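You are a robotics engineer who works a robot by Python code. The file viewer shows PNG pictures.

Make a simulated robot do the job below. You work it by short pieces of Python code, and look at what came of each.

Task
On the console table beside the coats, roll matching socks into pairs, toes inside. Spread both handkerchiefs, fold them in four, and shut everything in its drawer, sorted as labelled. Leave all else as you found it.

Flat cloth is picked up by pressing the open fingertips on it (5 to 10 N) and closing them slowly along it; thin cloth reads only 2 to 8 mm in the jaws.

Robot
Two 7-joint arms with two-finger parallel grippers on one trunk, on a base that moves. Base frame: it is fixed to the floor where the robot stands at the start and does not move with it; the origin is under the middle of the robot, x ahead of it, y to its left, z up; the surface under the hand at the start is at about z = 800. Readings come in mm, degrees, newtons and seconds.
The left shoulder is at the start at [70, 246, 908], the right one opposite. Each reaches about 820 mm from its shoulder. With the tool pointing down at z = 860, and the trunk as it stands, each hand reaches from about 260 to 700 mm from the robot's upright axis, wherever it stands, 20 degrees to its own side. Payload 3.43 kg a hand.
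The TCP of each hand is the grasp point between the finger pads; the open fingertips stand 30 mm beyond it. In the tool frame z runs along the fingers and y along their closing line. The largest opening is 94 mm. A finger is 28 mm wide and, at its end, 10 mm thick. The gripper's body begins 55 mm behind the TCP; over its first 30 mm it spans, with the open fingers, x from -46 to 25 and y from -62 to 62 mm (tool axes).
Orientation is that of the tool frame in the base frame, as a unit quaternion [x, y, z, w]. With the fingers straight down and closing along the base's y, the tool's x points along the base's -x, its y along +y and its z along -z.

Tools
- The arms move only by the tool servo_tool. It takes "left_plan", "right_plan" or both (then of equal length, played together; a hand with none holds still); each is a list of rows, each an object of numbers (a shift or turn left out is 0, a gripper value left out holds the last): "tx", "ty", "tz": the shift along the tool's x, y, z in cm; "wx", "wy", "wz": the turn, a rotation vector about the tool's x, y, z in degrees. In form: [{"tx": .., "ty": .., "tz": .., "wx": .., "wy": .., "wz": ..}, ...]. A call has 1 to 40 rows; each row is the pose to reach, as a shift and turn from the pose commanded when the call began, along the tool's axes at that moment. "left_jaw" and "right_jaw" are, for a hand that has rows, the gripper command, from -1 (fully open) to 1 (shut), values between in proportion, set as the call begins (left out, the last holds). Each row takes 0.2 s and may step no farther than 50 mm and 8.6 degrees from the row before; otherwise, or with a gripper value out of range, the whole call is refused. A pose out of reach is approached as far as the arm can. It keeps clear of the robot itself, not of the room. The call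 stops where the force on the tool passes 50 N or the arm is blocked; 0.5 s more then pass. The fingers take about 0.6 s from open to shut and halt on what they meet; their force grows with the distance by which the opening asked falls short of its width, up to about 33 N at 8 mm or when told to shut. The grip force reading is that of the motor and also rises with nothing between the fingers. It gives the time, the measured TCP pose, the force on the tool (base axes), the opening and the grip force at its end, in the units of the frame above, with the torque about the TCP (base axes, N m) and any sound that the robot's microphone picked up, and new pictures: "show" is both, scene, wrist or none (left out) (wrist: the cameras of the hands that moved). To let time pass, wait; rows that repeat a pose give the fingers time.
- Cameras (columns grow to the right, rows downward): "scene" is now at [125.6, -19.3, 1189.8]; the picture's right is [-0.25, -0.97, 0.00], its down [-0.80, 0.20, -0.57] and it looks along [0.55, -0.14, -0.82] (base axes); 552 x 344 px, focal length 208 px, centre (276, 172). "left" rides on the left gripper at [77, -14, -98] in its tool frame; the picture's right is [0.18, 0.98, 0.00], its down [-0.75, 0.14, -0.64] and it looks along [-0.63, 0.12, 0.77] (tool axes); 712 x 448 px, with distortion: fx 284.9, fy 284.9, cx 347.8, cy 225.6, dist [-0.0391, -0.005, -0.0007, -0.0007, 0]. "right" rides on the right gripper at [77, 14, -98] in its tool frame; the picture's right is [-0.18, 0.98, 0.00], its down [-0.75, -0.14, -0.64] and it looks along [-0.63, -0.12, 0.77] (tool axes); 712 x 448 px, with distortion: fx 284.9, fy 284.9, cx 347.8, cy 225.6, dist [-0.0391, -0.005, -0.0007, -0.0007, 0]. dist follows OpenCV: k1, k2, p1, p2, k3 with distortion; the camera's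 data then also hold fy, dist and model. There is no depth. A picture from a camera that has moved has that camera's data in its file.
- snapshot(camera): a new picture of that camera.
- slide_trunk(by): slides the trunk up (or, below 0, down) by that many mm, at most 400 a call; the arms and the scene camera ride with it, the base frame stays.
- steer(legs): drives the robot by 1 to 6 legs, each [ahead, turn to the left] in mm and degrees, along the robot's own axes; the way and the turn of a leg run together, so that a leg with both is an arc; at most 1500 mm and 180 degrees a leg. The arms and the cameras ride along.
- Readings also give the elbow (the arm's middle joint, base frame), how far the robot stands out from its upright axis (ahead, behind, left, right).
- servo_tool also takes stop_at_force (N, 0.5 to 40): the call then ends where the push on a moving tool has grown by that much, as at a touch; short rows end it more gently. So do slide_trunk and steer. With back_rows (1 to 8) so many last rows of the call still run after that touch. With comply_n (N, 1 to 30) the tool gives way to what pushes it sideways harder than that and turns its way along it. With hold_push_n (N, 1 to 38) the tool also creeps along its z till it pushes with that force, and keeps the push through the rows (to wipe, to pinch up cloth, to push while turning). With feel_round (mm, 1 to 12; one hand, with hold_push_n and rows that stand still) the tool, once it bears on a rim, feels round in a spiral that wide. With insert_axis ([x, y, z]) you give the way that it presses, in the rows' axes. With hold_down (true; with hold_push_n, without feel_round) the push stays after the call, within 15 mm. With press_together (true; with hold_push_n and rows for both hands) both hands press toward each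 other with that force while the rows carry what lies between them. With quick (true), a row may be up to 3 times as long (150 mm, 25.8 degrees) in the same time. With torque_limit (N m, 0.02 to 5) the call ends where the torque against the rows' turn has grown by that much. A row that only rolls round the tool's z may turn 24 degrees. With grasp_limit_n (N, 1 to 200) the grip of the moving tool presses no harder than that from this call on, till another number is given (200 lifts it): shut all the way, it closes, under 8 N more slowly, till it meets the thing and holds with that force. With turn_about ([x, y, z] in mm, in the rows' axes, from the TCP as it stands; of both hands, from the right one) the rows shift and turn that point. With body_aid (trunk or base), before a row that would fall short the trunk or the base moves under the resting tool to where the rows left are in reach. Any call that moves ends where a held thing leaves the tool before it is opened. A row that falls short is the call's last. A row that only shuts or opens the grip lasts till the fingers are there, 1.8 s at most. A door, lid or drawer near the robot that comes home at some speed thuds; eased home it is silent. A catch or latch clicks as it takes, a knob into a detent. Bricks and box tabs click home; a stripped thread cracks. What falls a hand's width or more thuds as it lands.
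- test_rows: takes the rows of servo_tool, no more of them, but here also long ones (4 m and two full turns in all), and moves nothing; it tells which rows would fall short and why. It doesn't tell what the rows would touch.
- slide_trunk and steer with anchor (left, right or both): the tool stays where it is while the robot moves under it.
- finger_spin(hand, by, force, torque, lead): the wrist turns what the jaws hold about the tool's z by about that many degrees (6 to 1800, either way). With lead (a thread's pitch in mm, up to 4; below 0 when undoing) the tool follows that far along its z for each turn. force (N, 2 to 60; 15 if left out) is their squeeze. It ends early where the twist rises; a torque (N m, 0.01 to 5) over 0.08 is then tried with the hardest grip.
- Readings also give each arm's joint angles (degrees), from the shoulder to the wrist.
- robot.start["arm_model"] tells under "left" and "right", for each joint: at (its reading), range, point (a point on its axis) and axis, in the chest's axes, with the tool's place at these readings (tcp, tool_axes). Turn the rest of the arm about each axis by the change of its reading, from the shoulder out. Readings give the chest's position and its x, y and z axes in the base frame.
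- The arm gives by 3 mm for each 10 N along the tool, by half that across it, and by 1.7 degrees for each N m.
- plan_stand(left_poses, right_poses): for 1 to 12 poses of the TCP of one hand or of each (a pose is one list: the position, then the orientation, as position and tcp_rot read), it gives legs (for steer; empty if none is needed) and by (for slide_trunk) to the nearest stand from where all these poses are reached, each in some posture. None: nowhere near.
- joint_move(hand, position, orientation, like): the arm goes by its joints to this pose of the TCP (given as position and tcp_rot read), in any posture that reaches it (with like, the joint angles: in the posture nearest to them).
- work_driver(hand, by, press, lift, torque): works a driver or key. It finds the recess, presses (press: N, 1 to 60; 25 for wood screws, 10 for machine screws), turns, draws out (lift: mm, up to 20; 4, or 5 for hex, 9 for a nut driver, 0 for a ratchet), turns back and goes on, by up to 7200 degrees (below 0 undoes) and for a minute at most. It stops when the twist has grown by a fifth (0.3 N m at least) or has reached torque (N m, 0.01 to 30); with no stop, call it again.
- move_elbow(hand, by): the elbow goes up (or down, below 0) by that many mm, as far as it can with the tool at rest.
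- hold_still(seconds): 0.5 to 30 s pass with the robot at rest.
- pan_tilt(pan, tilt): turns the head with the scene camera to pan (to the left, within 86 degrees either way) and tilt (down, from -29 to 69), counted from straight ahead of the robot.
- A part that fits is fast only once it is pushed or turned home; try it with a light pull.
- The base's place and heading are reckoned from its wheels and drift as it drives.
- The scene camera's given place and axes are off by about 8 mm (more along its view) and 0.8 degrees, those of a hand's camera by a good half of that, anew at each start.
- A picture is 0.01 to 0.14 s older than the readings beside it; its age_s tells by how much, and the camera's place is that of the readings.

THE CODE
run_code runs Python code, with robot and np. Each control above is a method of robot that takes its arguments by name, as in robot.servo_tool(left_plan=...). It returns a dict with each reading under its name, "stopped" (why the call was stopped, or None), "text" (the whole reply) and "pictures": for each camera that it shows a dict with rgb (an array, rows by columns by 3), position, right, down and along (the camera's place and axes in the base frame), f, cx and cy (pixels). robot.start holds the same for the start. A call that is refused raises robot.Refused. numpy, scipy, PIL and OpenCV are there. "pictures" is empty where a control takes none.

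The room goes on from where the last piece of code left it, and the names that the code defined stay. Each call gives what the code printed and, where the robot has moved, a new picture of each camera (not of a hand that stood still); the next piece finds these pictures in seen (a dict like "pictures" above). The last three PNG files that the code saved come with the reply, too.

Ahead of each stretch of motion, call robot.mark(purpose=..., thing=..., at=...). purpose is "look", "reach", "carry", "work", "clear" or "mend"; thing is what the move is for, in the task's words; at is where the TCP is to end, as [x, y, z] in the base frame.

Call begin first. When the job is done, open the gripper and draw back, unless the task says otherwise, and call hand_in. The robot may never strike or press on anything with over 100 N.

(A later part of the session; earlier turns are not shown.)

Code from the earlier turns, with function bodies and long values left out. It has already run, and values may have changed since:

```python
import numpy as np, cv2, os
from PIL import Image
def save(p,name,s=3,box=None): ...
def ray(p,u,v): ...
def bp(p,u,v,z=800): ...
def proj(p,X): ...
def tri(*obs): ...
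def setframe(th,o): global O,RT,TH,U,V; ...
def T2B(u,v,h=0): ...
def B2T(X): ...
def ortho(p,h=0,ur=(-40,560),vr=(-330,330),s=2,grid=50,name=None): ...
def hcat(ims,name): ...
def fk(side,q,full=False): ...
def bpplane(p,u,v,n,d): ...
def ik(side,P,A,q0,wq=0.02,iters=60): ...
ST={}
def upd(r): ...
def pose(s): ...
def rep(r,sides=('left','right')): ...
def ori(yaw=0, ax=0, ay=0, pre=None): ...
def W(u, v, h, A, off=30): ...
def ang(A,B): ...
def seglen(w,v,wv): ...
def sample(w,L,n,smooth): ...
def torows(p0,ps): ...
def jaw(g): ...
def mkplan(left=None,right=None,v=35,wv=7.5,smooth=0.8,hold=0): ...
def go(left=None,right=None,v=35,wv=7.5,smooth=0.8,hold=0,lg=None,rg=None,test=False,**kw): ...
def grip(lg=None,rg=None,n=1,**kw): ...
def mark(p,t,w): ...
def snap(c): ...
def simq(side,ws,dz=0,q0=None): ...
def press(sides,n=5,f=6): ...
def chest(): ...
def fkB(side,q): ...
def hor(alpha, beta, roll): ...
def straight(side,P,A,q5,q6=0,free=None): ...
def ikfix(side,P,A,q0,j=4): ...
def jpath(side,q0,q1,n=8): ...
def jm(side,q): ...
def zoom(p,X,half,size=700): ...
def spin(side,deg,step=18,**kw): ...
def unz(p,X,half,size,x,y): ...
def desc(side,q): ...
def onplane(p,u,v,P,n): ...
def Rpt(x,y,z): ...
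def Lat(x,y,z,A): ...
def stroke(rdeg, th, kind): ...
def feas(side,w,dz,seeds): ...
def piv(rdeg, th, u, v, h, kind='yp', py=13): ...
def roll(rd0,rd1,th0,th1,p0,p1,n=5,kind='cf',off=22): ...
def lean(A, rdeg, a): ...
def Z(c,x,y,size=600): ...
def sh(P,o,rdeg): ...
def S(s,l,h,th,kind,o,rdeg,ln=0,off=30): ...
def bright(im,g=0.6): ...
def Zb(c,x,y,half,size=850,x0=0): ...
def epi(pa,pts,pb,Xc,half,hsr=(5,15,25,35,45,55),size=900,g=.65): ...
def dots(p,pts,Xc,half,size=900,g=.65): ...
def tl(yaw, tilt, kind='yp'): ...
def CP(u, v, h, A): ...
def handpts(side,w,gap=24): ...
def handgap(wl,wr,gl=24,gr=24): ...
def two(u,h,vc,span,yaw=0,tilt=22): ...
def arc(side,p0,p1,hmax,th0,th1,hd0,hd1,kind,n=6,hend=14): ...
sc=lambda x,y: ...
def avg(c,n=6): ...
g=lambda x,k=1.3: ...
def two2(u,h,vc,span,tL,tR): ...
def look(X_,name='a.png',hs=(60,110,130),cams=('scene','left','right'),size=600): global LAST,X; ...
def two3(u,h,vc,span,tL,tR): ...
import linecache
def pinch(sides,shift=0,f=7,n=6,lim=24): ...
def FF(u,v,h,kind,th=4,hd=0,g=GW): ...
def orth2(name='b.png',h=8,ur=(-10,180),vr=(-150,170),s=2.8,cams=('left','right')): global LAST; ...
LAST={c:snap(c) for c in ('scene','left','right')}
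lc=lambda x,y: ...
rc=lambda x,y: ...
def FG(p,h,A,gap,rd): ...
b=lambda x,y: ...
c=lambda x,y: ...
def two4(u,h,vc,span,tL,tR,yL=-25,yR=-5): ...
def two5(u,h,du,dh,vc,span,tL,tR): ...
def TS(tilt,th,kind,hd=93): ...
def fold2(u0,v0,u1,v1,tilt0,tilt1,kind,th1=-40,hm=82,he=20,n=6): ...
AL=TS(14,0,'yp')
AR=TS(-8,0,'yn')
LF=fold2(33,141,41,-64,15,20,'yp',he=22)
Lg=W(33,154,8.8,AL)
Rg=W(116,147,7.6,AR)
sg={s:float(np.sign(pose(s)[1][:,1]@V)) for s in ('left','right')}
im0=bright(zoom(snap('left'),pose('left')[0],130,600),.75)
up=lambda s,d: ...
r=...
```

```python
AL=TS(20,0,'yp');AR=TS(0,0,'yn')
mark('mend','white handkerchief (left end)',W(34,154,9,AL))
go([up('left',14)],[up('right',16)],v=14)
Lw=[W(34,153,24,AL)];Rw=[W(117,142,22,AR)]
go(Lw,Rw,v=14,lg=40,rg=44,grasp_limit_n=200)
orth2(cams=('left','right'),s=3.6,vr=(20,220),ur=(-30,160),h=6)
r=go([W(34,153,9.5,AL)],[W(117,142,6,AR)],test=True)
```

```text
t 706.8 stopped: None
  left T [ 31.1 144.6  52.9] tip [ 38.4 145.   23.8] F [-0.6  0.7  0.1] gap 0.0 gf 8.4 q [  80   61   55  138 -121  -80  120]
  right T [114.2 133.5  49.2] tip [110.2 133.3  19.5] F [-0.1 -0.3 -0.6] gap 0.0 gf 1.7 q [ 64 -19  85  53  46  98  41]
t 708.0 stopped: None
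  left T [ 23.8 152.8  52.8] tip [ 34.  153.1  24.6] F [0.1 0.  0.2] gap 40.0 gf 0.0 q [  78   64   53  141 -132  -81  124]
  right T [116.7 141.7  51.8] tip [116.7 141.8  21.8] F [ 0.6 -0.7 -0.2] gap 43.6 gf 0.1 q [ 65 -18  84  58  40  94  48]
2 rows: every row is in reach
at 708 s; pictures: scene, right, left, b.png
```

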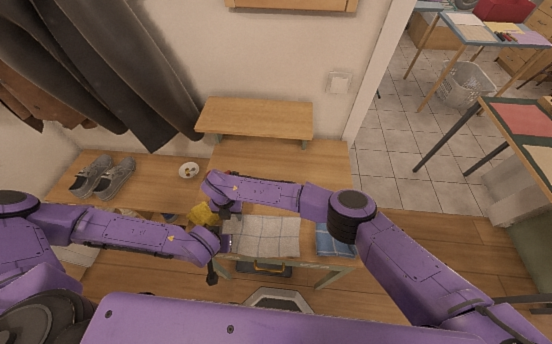

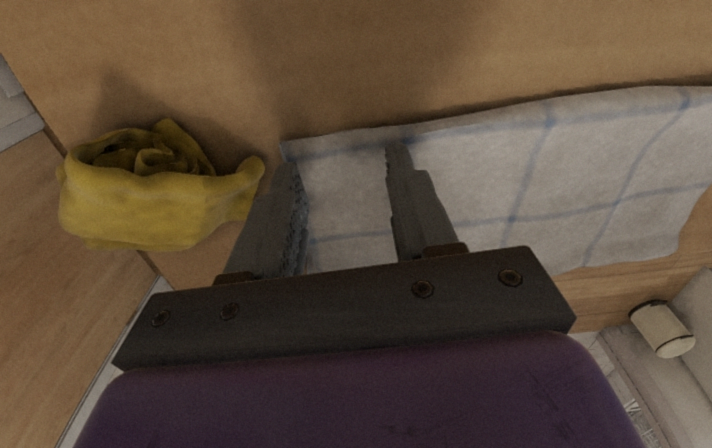

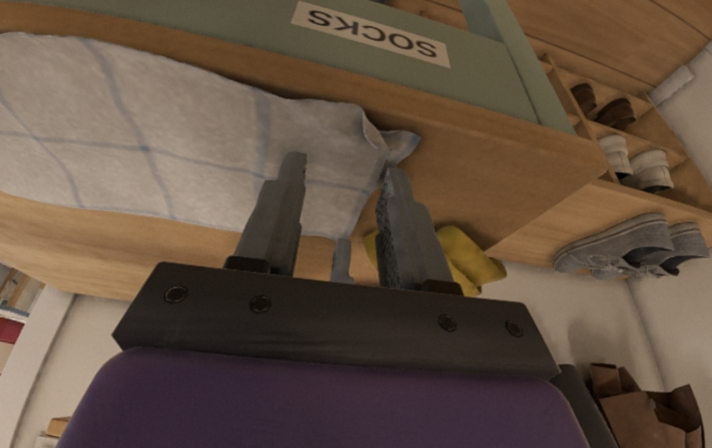

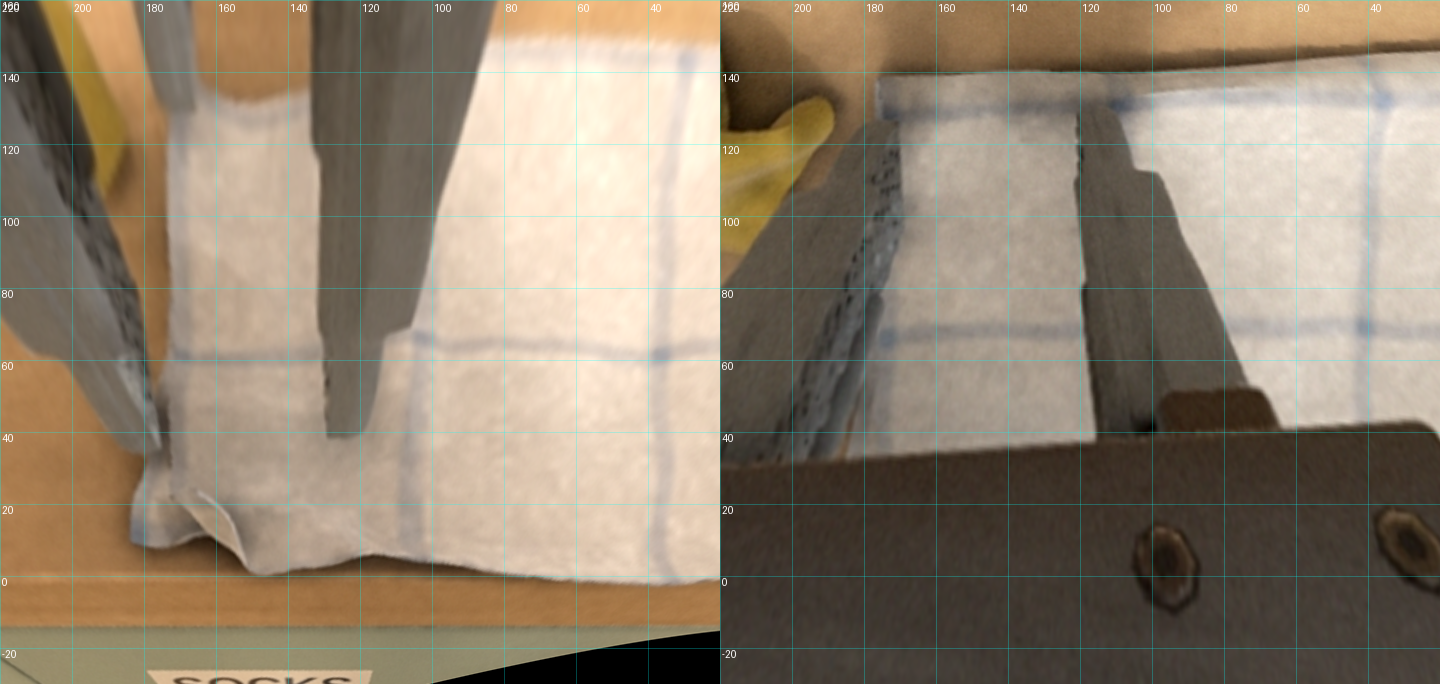

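```python
def pinch(sides,shift=0,f=7,n=6,lim=24):
    for k in range(3):
        press(sides,3,f)
        if all(abs(ST[s+'_contact_force'][2])>f-2.5 for s in sides):break
    else:
        print('NOT PRESSING');return None
    a={}
    for s in sides:
        d=shift[s] if isinstance(shift,dict) else shift
        a[s+'_plan']=[{'ty':d/10*x} for x in [0.3,0.6,0.85]+[1]*(n-3)];a[s+'_jaw']=1.0
    return rep(robot.servo_tool(**a,hold_push_n=f,grasp_limit_n=lim),sides)
go([W(34,155,10,AL)],[W(117,142,6.4,AR)],v=14)
r=pinch(('left','right'),{'left':-12*sg['left'],'right':-7*sg['right']},f=8,n=8)
im0=bright(zoom(snap('left'),pose('left')[0],130,600),.75)
if r and min(ST['left_finger_gap'],ST['right_finger_gap'])>1.2:
    mark('work','white handkerchief (second fold)',LF[-1])
    go([W(34,131,42,TS(20,-6,'yp'))],[W(117,123,40,TS(-3,-6,'yn'))],v=14)
hcat([im0,bright(zoom(snap('left'),pose('left')[0],150,600),.75),bright(zoom(snap('right'),pose('right')[0],150,600),.75)],'a.png')
```

```text
t 709.1 stopped: None
  left T [ 23.9 154.9  37.8] tip [ 34.1 155.4   9.6] F [-0.   0.6  1.6] gap 40.0 gf 0.0 q [  76   62   52  139 -135  -80  125]
  right T [116.9 142.6  37.2] tip [117.  142.4   7.2] F [ 0.1 -0.8  0.4] gap 43.6 gf 0.1 q [ 63 -20  83  55  40  93  48]
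t 710.1 stopped: None
  left T [ 23.9 154.5  37.5] tip [ 34.2 155.1   9.3] F [-0.5  1.5  6.5] gap 40.0 gf 0.0 q [  76   62   52  139 -135  -80  124]
  right T [116.7 142.5  34.9] tip [116.8 142.6   4.9] F [ 1.6 -0.4 10.2] gap 43.6 gf 0.1 q [ 63 -20  83  54  40  92  48]
t 712.3 stopped: None
  left T [ 24.9 142.3  37.5] tip [ 35.1 142.9   9.3] F [0.  1.6 8.7] gap 2.3 gf 20.3 q [  76   59   53  138 -133  -82  127]
  right T [115.9 136.4  35. ] tip [115.9 136.2   5. ] F [-0.8  0.1  6.6] gap 3.1 gf 20.6 q [ 63 -18  82  56  40  93  48]
t 713.8 stopped: None
  left T [ 24.8 128.5  67.7] tip [ 34.8 132.1  39.7] F [0.7 0.3 0.2] gap 2.3 gf 19.9 q [  78   52   56  141 -119  -97  136]
  right T [120.  119.   66.3] tip [118.2 122.1  36.5] F [-1.1 -0.2 -0.5] gap 2.9 gf 20.3 q [65 -8 88 69 43 92 48]
    right off by 3.8 mm 0.3 deg
at 714 s; pictures: scene, right, left, a.png
```

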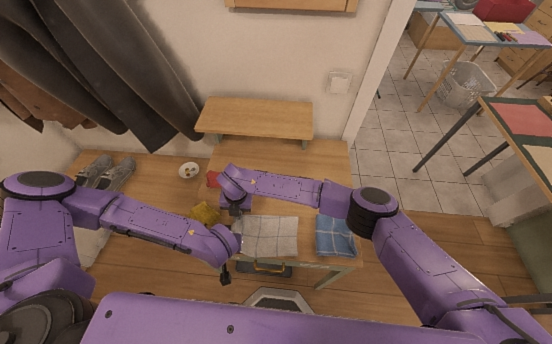

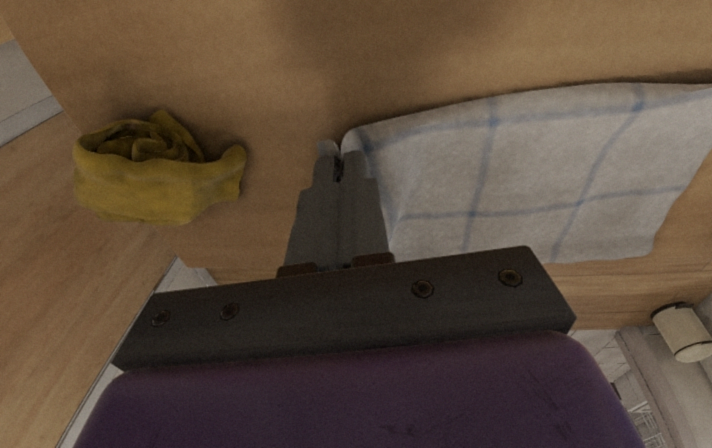

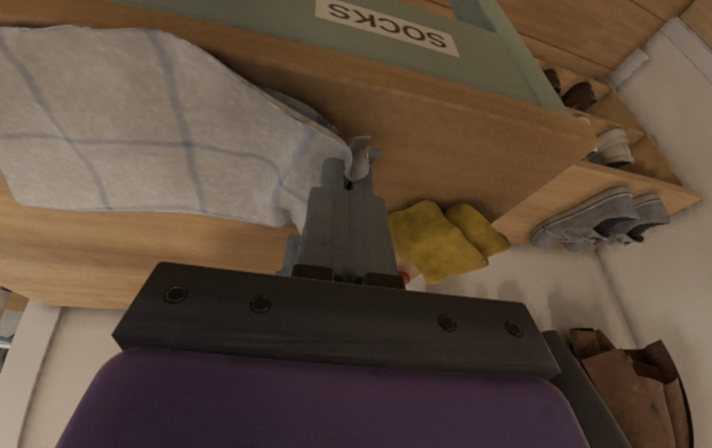

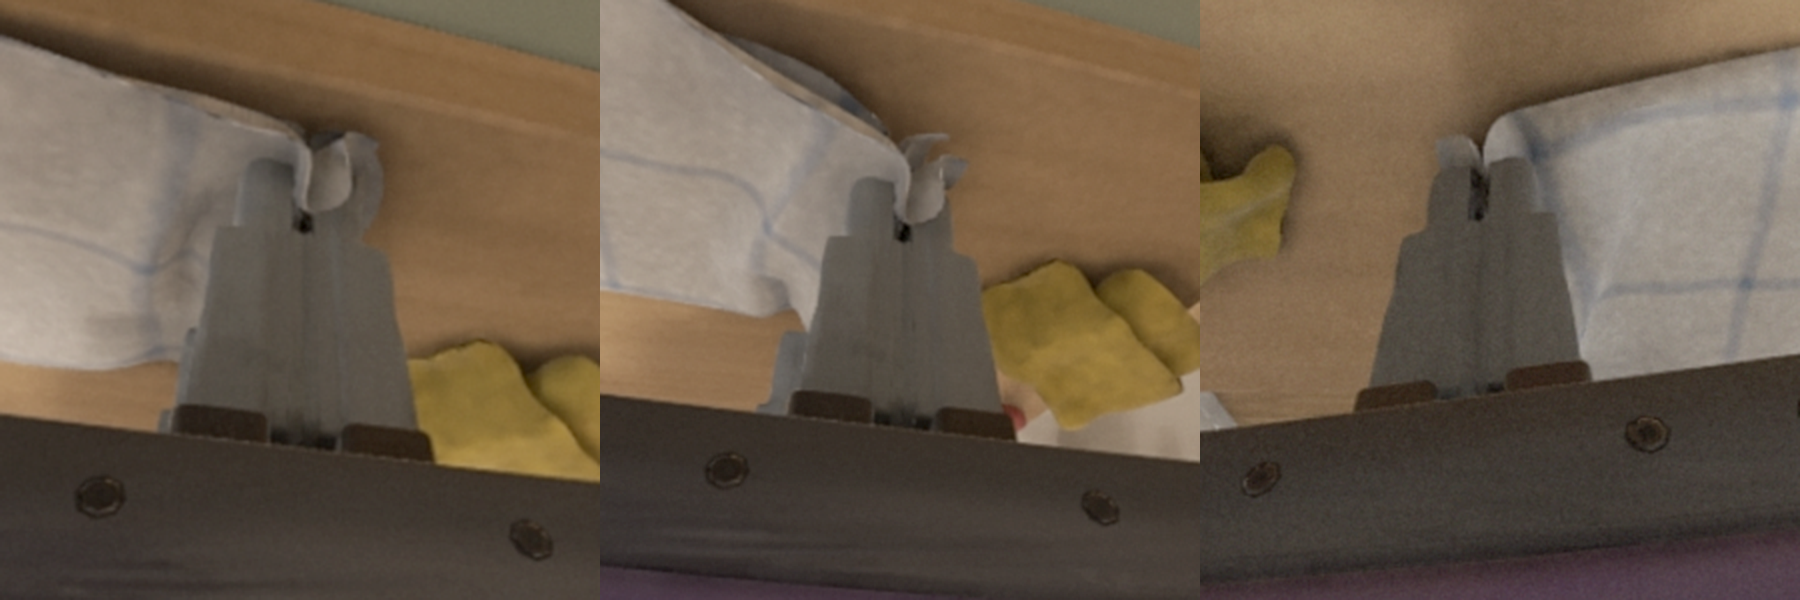

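```python
LF=fold2(34,139,38,-58,20,22,'yp',he=23)[1:];RF=fold2(117,131,125,-52,-5,-14,'yn',he=21)[1:]
print([round(handgap(a,b,3,3)) for a,b in zip(LF,RF)])
r=go(LF,RF,test=True)
if 'every row' in r['text']:
    r=go(LF,RF,v=22,wv=6);print(r['text'][:300])
    look(T2B(80,-35,15),hs=(36,170,170))
    ortho(LAST['scene'],h=8,ur=(-20,180),vr=(-170,90),s=3.5,grid=20,name='b.png')
```

```text
[28, 27, 25, 21, 18, 17]
9 rows: every row is in reach
t 717.0 stopped: None
  left T [ 30.7 -78.7  44.2] tip [ 38.4 -59.1  22.9] F [1.8 2.5 1.4] gap 2.3 gf 19.8 q [  78  -21   54   81  -54 -129  166]
  right T [130.8 -71.4  43.9] tip [124.3 -52.5  21.5] F [-3.9 -1.3 -0.9] gap 2.9 gf 20.0 q [ 42  37 109  95  71  71  23]
time: 717.0
left_position: [358.3, -140.5, 841.2]
left_tcp_rot: [0.073, 0.922, 0.303, 0.231]
left_contact_force: [2.6, 1.7, 1.4]
left_ft_torque: [-0.32, -0.02, -0.17]
left_finger_gap: 2.3
left_grasp_force: 19.8
left_joint angles: [77.9, -21.2, 54.4, 81.0, -53.7, -128.7, 166.2]
left_elbow: [422.0, -2
at 717 s; pictures: scene, right, left, a.png, b.png
```

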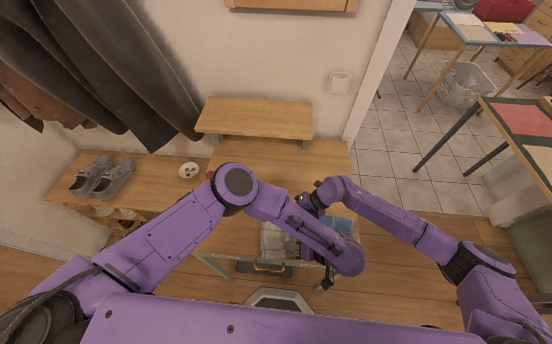

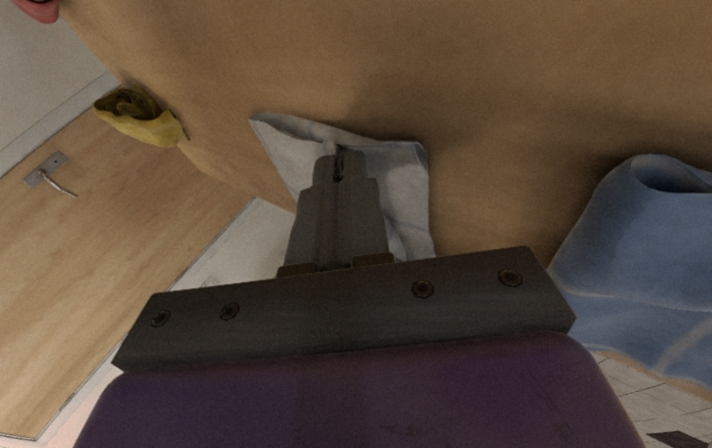

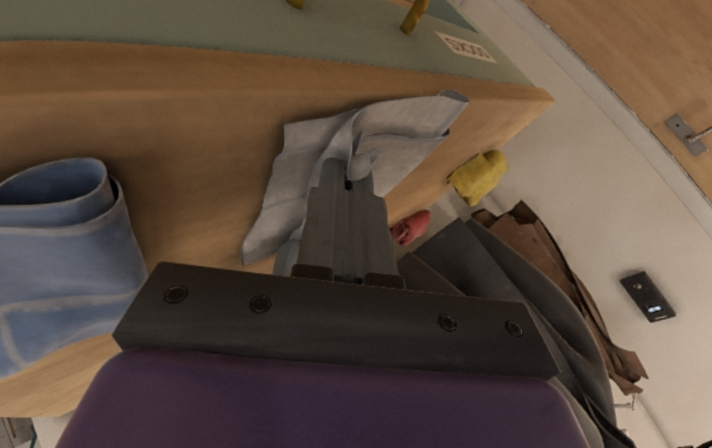

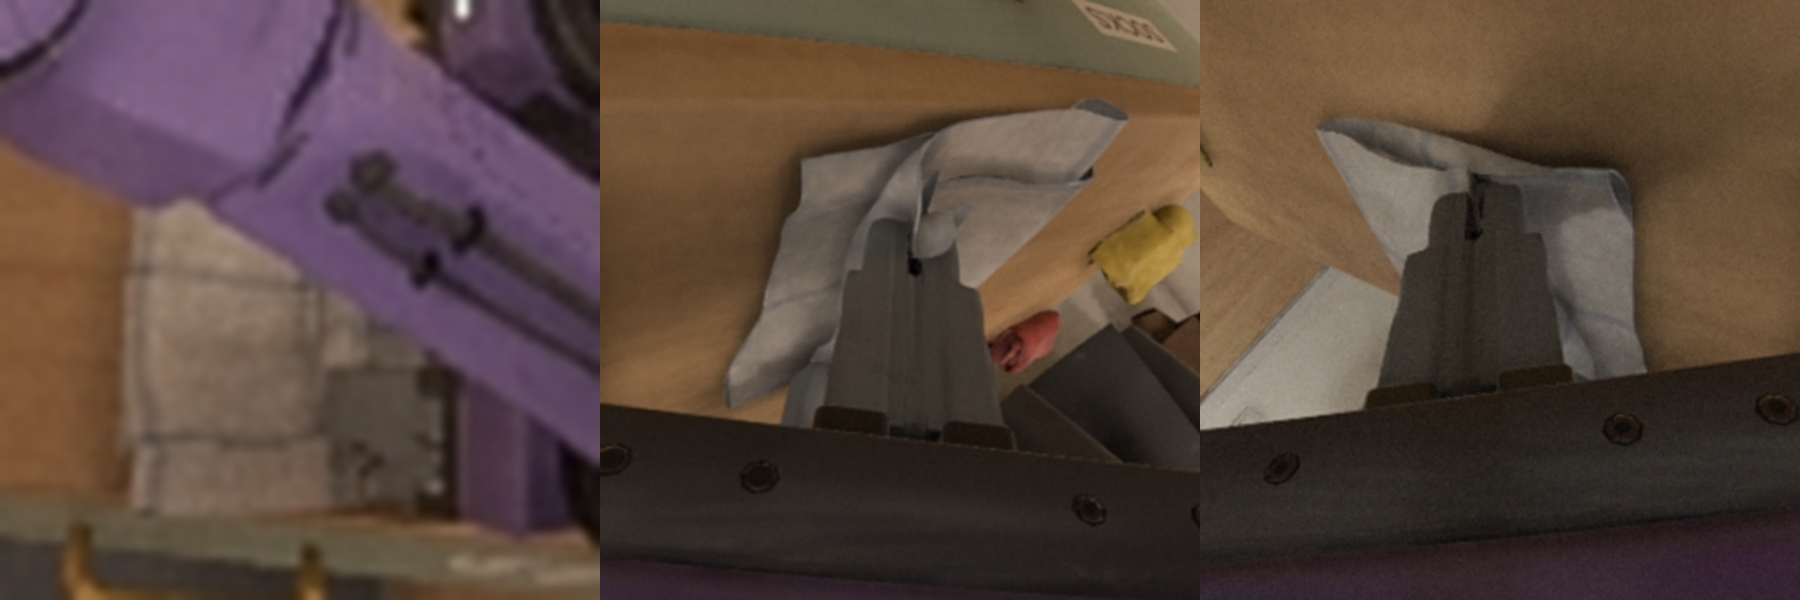

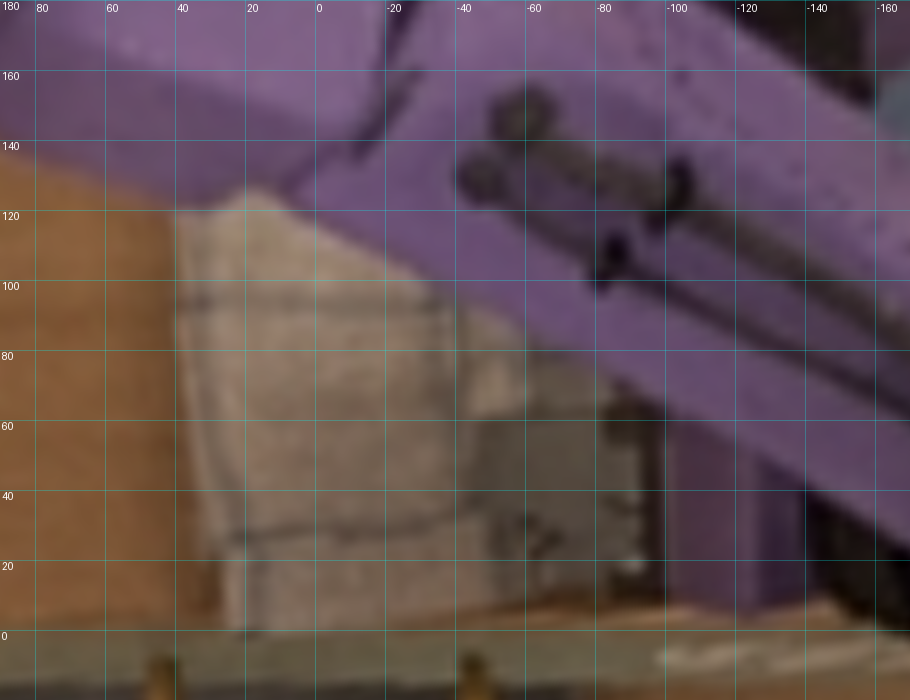

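```python
Lw=[W(38,-66,25,TS(21,-35,'yp')),W(36,-84,24,TS(20,-22,'yp')),W(34,-100,24,TS(18,-10,'yp')),W(16,-92,62,TS(16,0,'yp'))]
Rw=[W(125,-60,24,TS(-13,-37,'yn')),W(126,-80,23,TS(-11,-25,'yn')),W(126,-100,22,TS(-9,-12,'yn')),W(126,-104,56,TS(-6,-2,'yn'))]
print([round(handgap(a,b,14,14)) for a,b in zip(Lw,Rw)])
r=go(Lw,Rw,test=True)
if 'every row' in r['text']:
    mark('clear','white handkerchief (end)',Rw[-1])
    grip(lg=14,rg=14,grasp_limit_n=200)
    go(Lw,Rw,v=14,wv=6)
    orth2(cams=('left','right'),s=3.6,vr=(-160,70),ur=(-30,170),h=10)
```

```text
[20, 32, 37, 52]
7 rows: every row is in reach
t 722.1 stopped: None
  left T [ 30.6 -78.7  43.2] tip [ 38.2 -58.9  21.9] F [-0.7  2.2  1. ] gap 14.2 gf 0.0 q [  78  -21   54   80  -53 -129  166]
  right T [131.9 -71.3  43.8] tip [125.4 -52.4  21.5] F [-2.  -1.8 -0.9] gap 13.9 gf 0.0 q [ 42  37 109  95  71  71  23]
t 724.6 stopped: None
  left T [  7.3 -91.7  90.8] tip [ 15.6 -91.3  62. ] F [-0.3  0.1  0.2] gap 14.2 gf 0.0 q [  76    8   70  118  -94 -104  153]
  right T [ 129.1 -105.    86. ] tip [ 126.  -104.1   56.2] F [ 0.4 -0.  -1.2] gap 13.9 gf 0.0 q [ 66  32  90 104  43 100  39]
at 725 s; pictures: scene, right, left, b.png
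```

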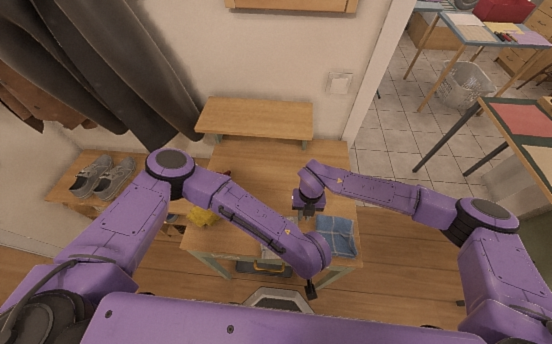

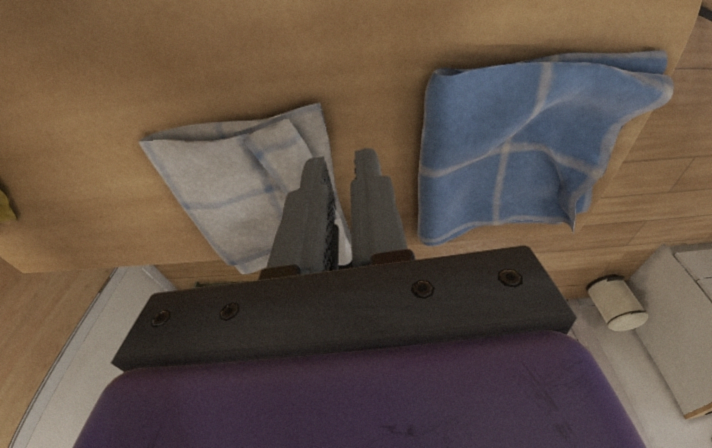

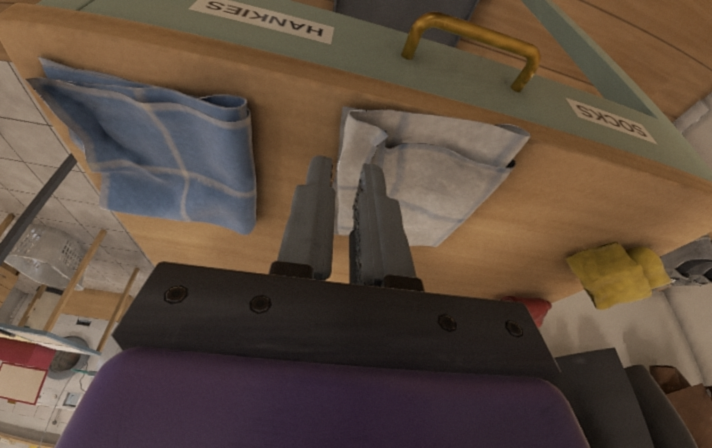

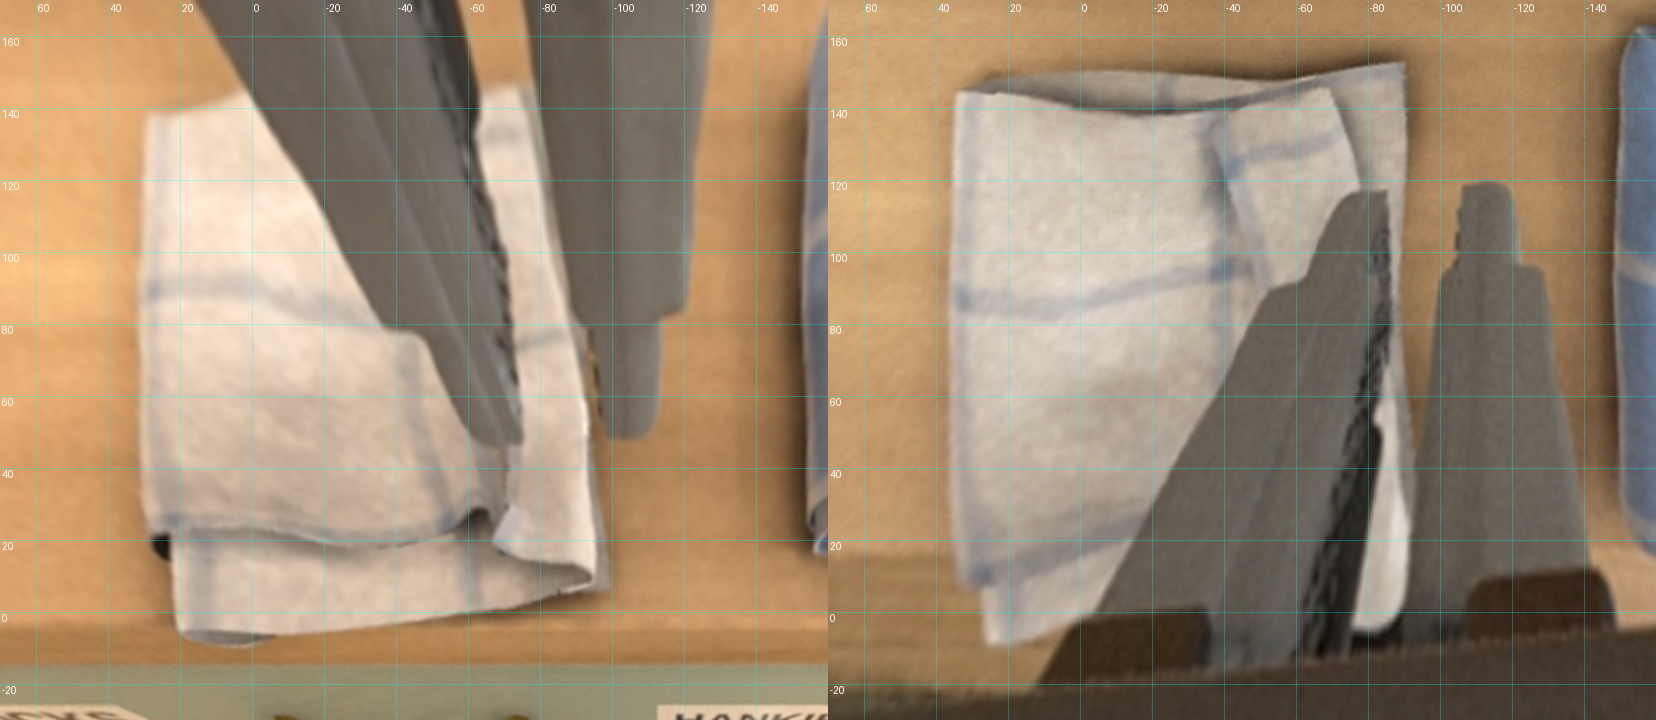

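```python
GB=60;AB=stroke(92,17,'yn')
B=lambda v,h,u=84:FG((u,v),h,AB,GB,92)
Lw=[W(25,10,105,TS(12,0,'yp',85)),W(85,170,130,stroke(60,0,'yp'))]
Rw=[W(122,-96,60,stroke(92,6,'yn')),B(-26,34)]
simq('left',Lw);simq('right',Rw+[B(-30,11),B(-108,11)])
print([round(handgap(a,b,46,60)) for a,b in zip(Lw,Rw)])
r=go(Lw,Rw,test=True)
if 'every row' in r['text']:
    mark('work','white handkerchief (smooth the end)',B(-108,11))
    go(Lw,Rw,v=36,wv=8,lg=46,rg=GB)
    go(right=[B(-28,11.5),B(-55,11.2),B(-84,11.2)],v=11,wv=6,smooth=0.4)
    orth2(cams=('scene','right'),s=3.6,vr=(-160,70),ur=(-30,170),h=10)
```

```text
left [ 83  33  72 137 -92 -99 134] err 0 0 elbow [ 46.4 335.3 390.7] wrist [-20.7  14.  320.2]
left [ 87  68  76 133 -73 -95  65] err 0 0 elbow [-72.5 458.5 419.5] wrist [ 84.8 170.2 350.1]
right [ 70  26  85 105  34 106  46] err 0 0 elbow [  43.6 -394.3  338.1] wrist [121.2 -73.  278.8]
right [ 72  10  77  97  31 116  51] err 0 0 elbow [  62.  -315.1  336.2] wrist [ 82.8   9.6 253.2]
right [ 69  10  76  96  30 113  51] err 0 0 elbow [  57.3 -315.8  323.9] wrist [ 82.8   5.6 230.1]
right [ 71  25  75 107  28 111  50] err 0 0 elbow [  44.6 -389.1  335.1] wrist [ 82.8 -72.3 230.2]
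[29, 37]
10 rows: every row is in reach
t 727.2 stopped: None
  left T [ 83.9 169.8 161. ] tip [ 83.9 169.7 131. ] F [0.4 0.7 0.5] gap 46.3 gf 0.0 q [ 89  68  75 133 -73 -94  65]
  right T [ 84.9 -45.8  71.4] tip [ 85.2 -54.6  42.7] F [ 2.4 -1.2  0. ] gap 59.8 gf 0.1 q [ 72  10  77  97  31 116  51]
t 729.5 stopped: None
  right T [  84.4 -103.4   48.6] tip [  84.7 -112.1   19.9] F [ 1.5  0.8 -0.3] gap 59.8 gf 0.0 q [ 71  20  75 104  30 111  51]
at 729 s; pictures: scene, right, left, b.png
```

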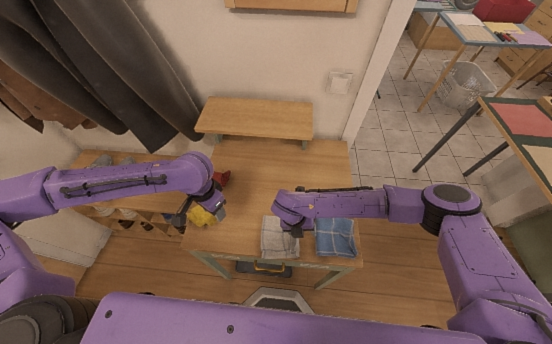

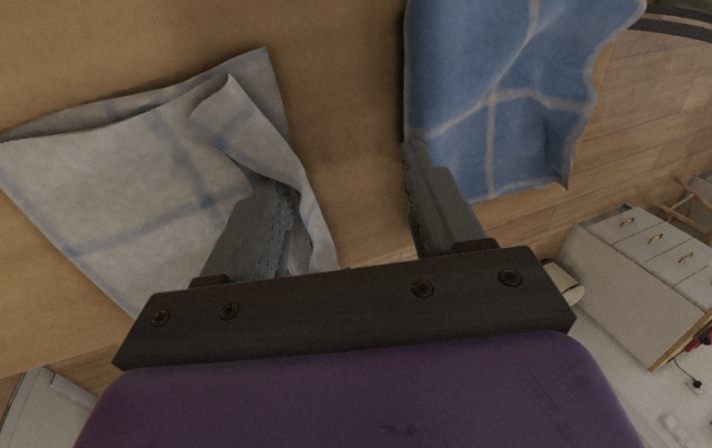

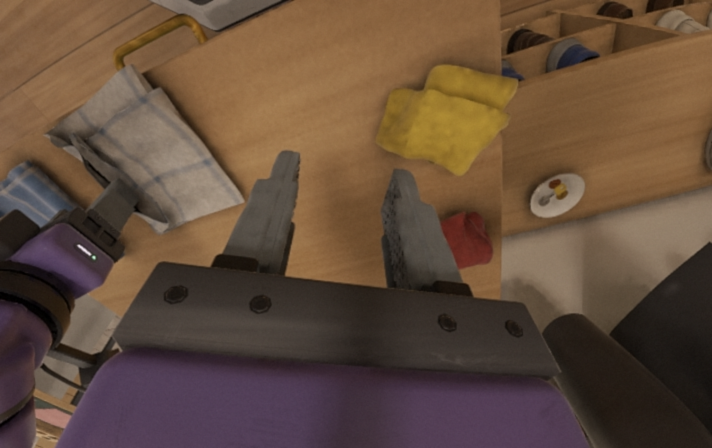

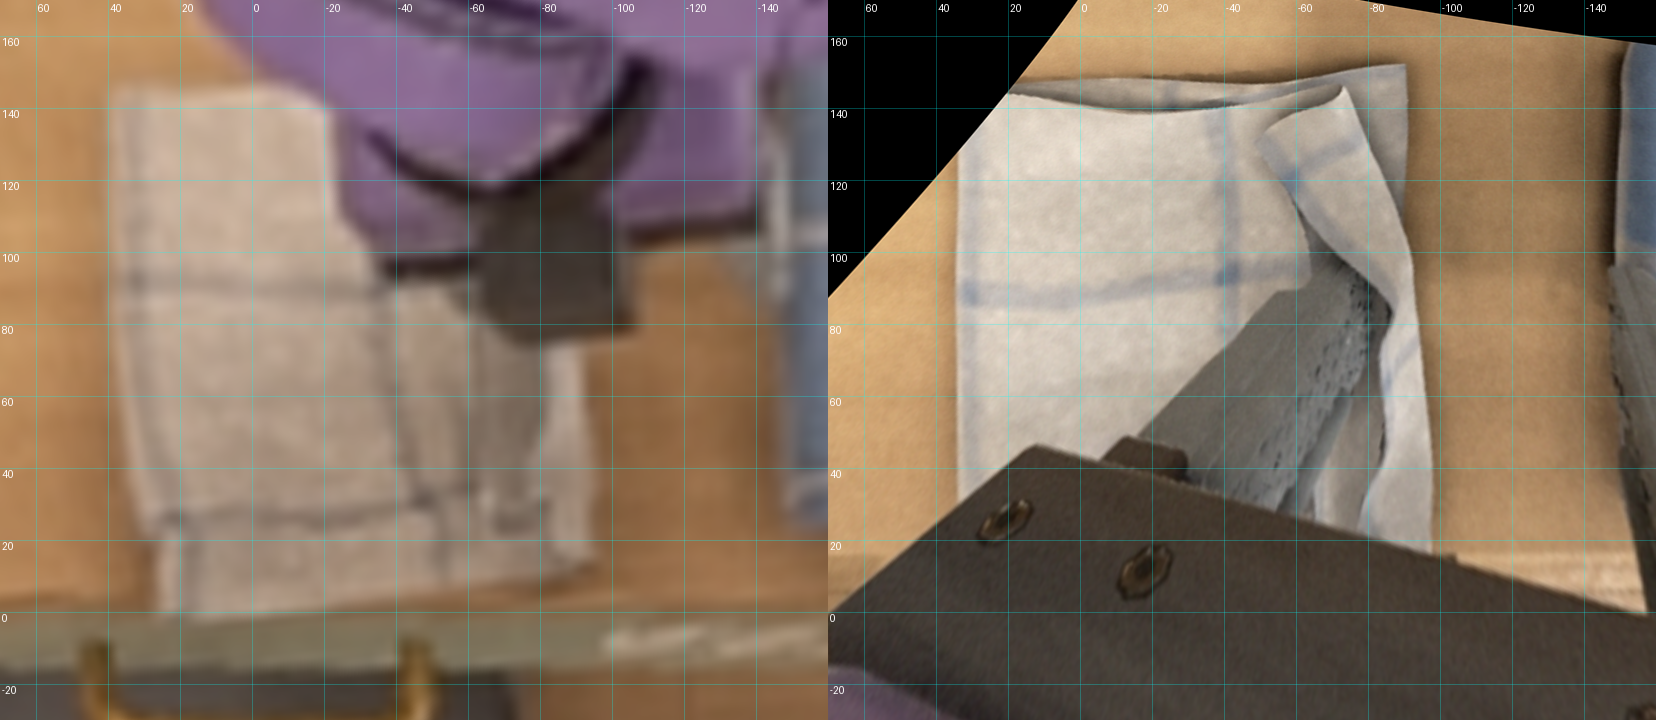

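```python
go(right=[B(-102,11),B(-118,11.5),B(-126,24),B(-124,60)],v=11,wv=6,smooth=0.4)
orth2(cams=('scene','right'),s=3.6,vr=(-160,70),ur=(-30,170),h=10)
Image.fromarray(g(avg('left',4),1.4)).crop((20,40,280,260)).resize((1040,880),Image.LANCZOS).save('a.png')
```

```text
t 731.9 stopped: None
  right T [  84.8 -144.1   97.2] tip [  85.1 -152.8   68.5] F [ 1.4 -0.   0.1] gap 59.8 gf 0.2 q [ 77  30  76 115  32 115  48]
at 732 s; pictures: scene, right, b.png, a.png
```

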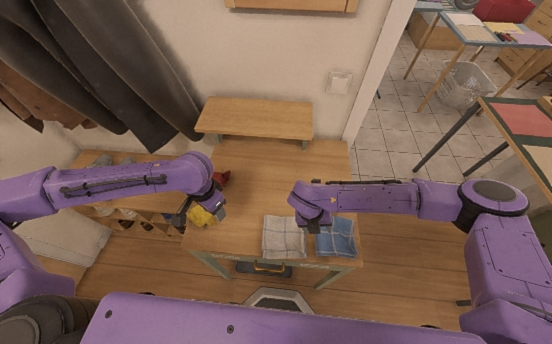

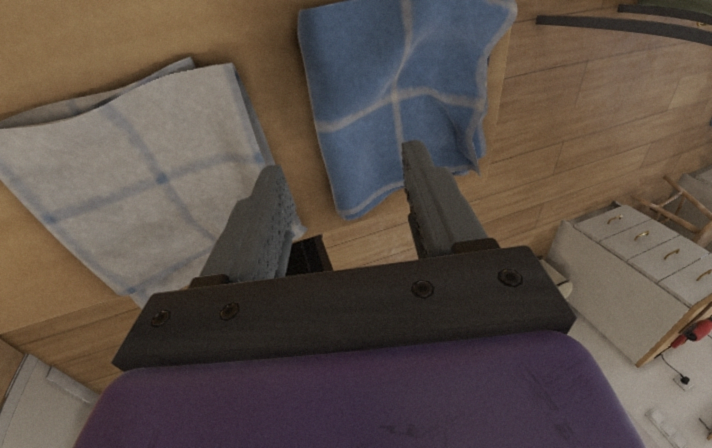

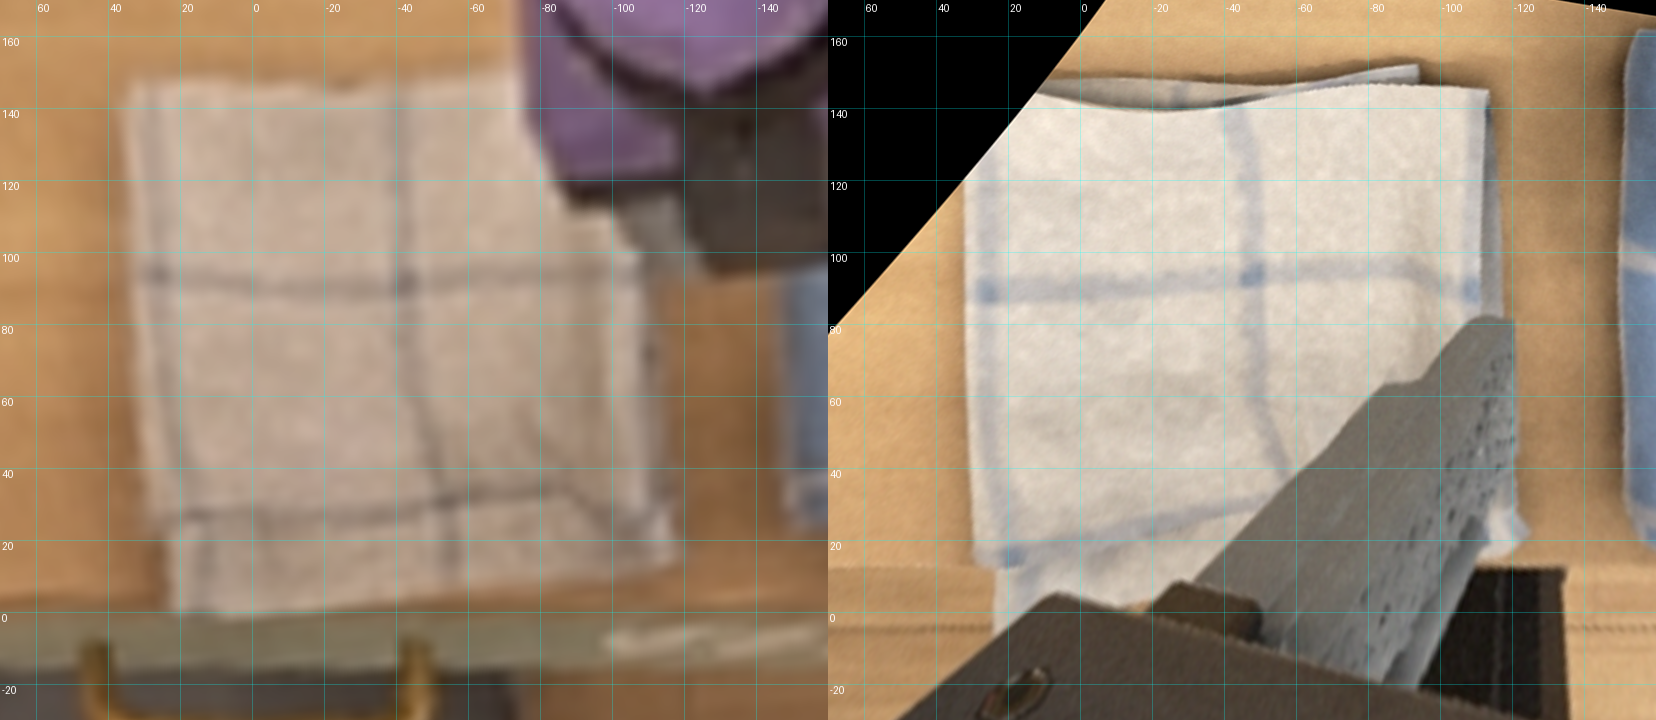

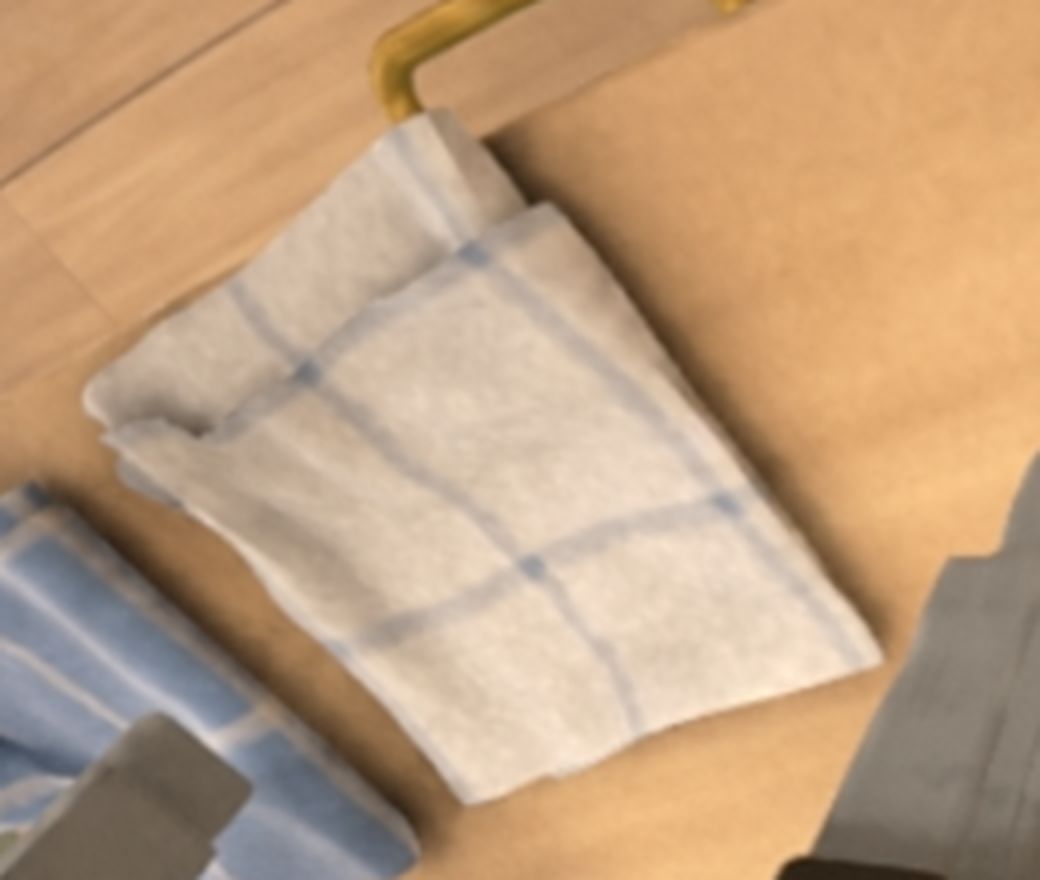

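```python
out=[]
for i in range(1,160):
    src=''.join(linecache.getlines('code%d'%i))
    if ('grasp_limit_n=22' in src) and 'mark(' in src: out.append((i,src))
print([i for i,_ in out])
for i,src in out[-4:]:print('#####',i);print(src[:1400])
print({k:ST[k] for k in ST if 'stand' in k or 'chest' in k or 'base' in k or 'trunk' in k})
```

```text
[116, 138, 142]
##### 116

rd=4
w=[S(-5,1,44,-37,'yp',o,rd),S(9,1,25.5,-38,'yp',o,rd)]
mark('reach','red socks (roll)',w[-1])
r=go(left=w,v=16,stop_at_force=8)
if not r['stopped']:
    go(left=[S(23,1,16,-38,'yp',o,rd)],v=12,lg=0,hold=3,grasp_limit_n=22)
    print(ST['left_finger_gap'],ST['left_grasp_force'])
    if ST['left_grasp_force']>3:
        Rw=[W(166,-60,49,lean(stroke(0,44,'yn'),0,-7)),W(172,-115,90,lean(stroke(5,28,'yn'),5,-12)),W(150,-200,120,lean(stroke(15,5,'yn'),15,-6))]
        mark('clear','red socks (roll)',Rw[-1])
        grip(rg=18)
        go(right=Rw,v=35,wv=8)
look(X,hs=(30,90,70))

##### 138

w=[S(-6,0,44,-37,'yp',o,rd),S(8,0,25,-38,'yp',o,rd)]
mark('reach','yellow socks (roll)',w[-1])
r=go(left=w,v=16,stop_at_force=8)
if not r['stopped']:
    go(left=[S(23,0,16,-38,'yp',o,rd)],v=12,lg=0,hold=3,grasp_limit_n=22)
    if ST['left_grasp_force']>2:
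        Rw=[W(204,-68,50,stroke(-32,45,'yn')),W(210,-125,92,stroke(-20,28,'yn')),W(190,-200,130,stroke(0,5,'yn'))]
        mark('clear','yellow socks (roll)',Rw[-1])
        grip(rg=18)
        go(right=Rw,v=35,wv=8)
look(X,hs=(40,100,70));print(ST['left_finger_gap'],ST['left_grasp_force'])

##### 142

w=[S(-7,-7,45,-37,'yn',o,rd+1),S(6,-7,27,-38,'yn',o,rd+1)]
mark('reach','yellow socks (roll)',w[-1])
r=go(right=w,v=16,stop_at_force=8)
if not r['stopped']:
    go(right=[S(24,-7,16.5,-38,'yn',o,rd+1)],v=12,rg=0,hold=4,grasp_limit_n=22)
    if ST['right_grasp_force']>2:
        Lw=[W(176,-42,49,lean(stroke(-8,42,'yp'),-8,9)),W(180,10,105,lean(stroke(-8,24,'yp'),-8,10)),W(205,70,200,stroke(-15,-5,'yp'))]
        mark('clear','yellow socks (roll)',Lw[-1])
        grip(lg=18)
        go(left=Lw,v=38,wv=8)
look(X,hs=(34,80,90));print(ST['right_finger_gap'],ST['right_grasp_force'])
print({k:v for k,v in ST.items() if 'stand' in k or 'out' in k or 'chest' in k or 'base' in k})

{'trunk travel left (down, up)': [-809.0, 31.0], 'stands out': [470.0, 270.0, 570.0, 430.0], 'chest position': [79.0, 0.1, 1229.0], 'chest axes': [[0.9353, -0.354, -0.0001], [0.354, 0.9353, -0.0001], [0.0001, 0.0001, 1.0]]}
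at 732 s; pictures: none, as the robot has not moved
```

```python
o=(218,237);rd=2
Lw=[W(140,205,115,stroke(30,-16,'yp')),S(-22,0,72,-30,'yp',o,rd)]
Rw=[W(130,-90,100,stroke(45,0,'yn')),W(165,-20,120,stroke(0,-38,'yn'))]
simq('left',Lw);simq('right',Rw)
r=go(Lw,Rw,test=True)
if 'every row' in r['text']:
    mark('reach','red socks (roll)',S(23,0,16,-31,'yp',o,rd))
    go(Lw,Rw,v=36,wv=8,lg=46,rg=34)
    look(T2B(245,240,20),hs=(30,130,110))
    orth2(cams=('scene','left'),s=3,vr=(140,340),ur=(30,330),h=20)
```

```text
left [ 86  67  74 131 -93 -94  37] err 0 0 elbow [-70.9 457.4 414.3] wrist [ 87.5 174.6 326.5]
left [  79   74   70  125 -125  -65    2] err 0 0 elbow [-104.4  471.6  401.2] wrist [ 86.  232.3 262.5]
right [ 65  30  97 109  31 112  86] err 0 0 elbow [  29.5 -410.5  321.3] wrist [130.2 -90.1 320. ]
right [ 60  18  90 115 -18 118 142] err 0 0 elbow [  33.5 -355.8  289.3] wrist [ 29.6 -20.  293.4]
16 rows: every row is in reach
t 735.4 stopped: None
  left T [181.6 236.   98.5] tip [196.7 236.7  72.6] F [-0.3 -0.7  0.6] gap 46.3 gf 0.1 q [  77   74   72  125 -126  -65    1]
  right T [146.1 -19.7 144.7] tip [164.5 -19.6 121. ] F [ 0.8 -0.9  0.5] gap 33.8 gf 0.0 q [ 60  18  90 115 -18 118 142]
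at 735 s; pictures: scene, right, left, a.png, b.png
```

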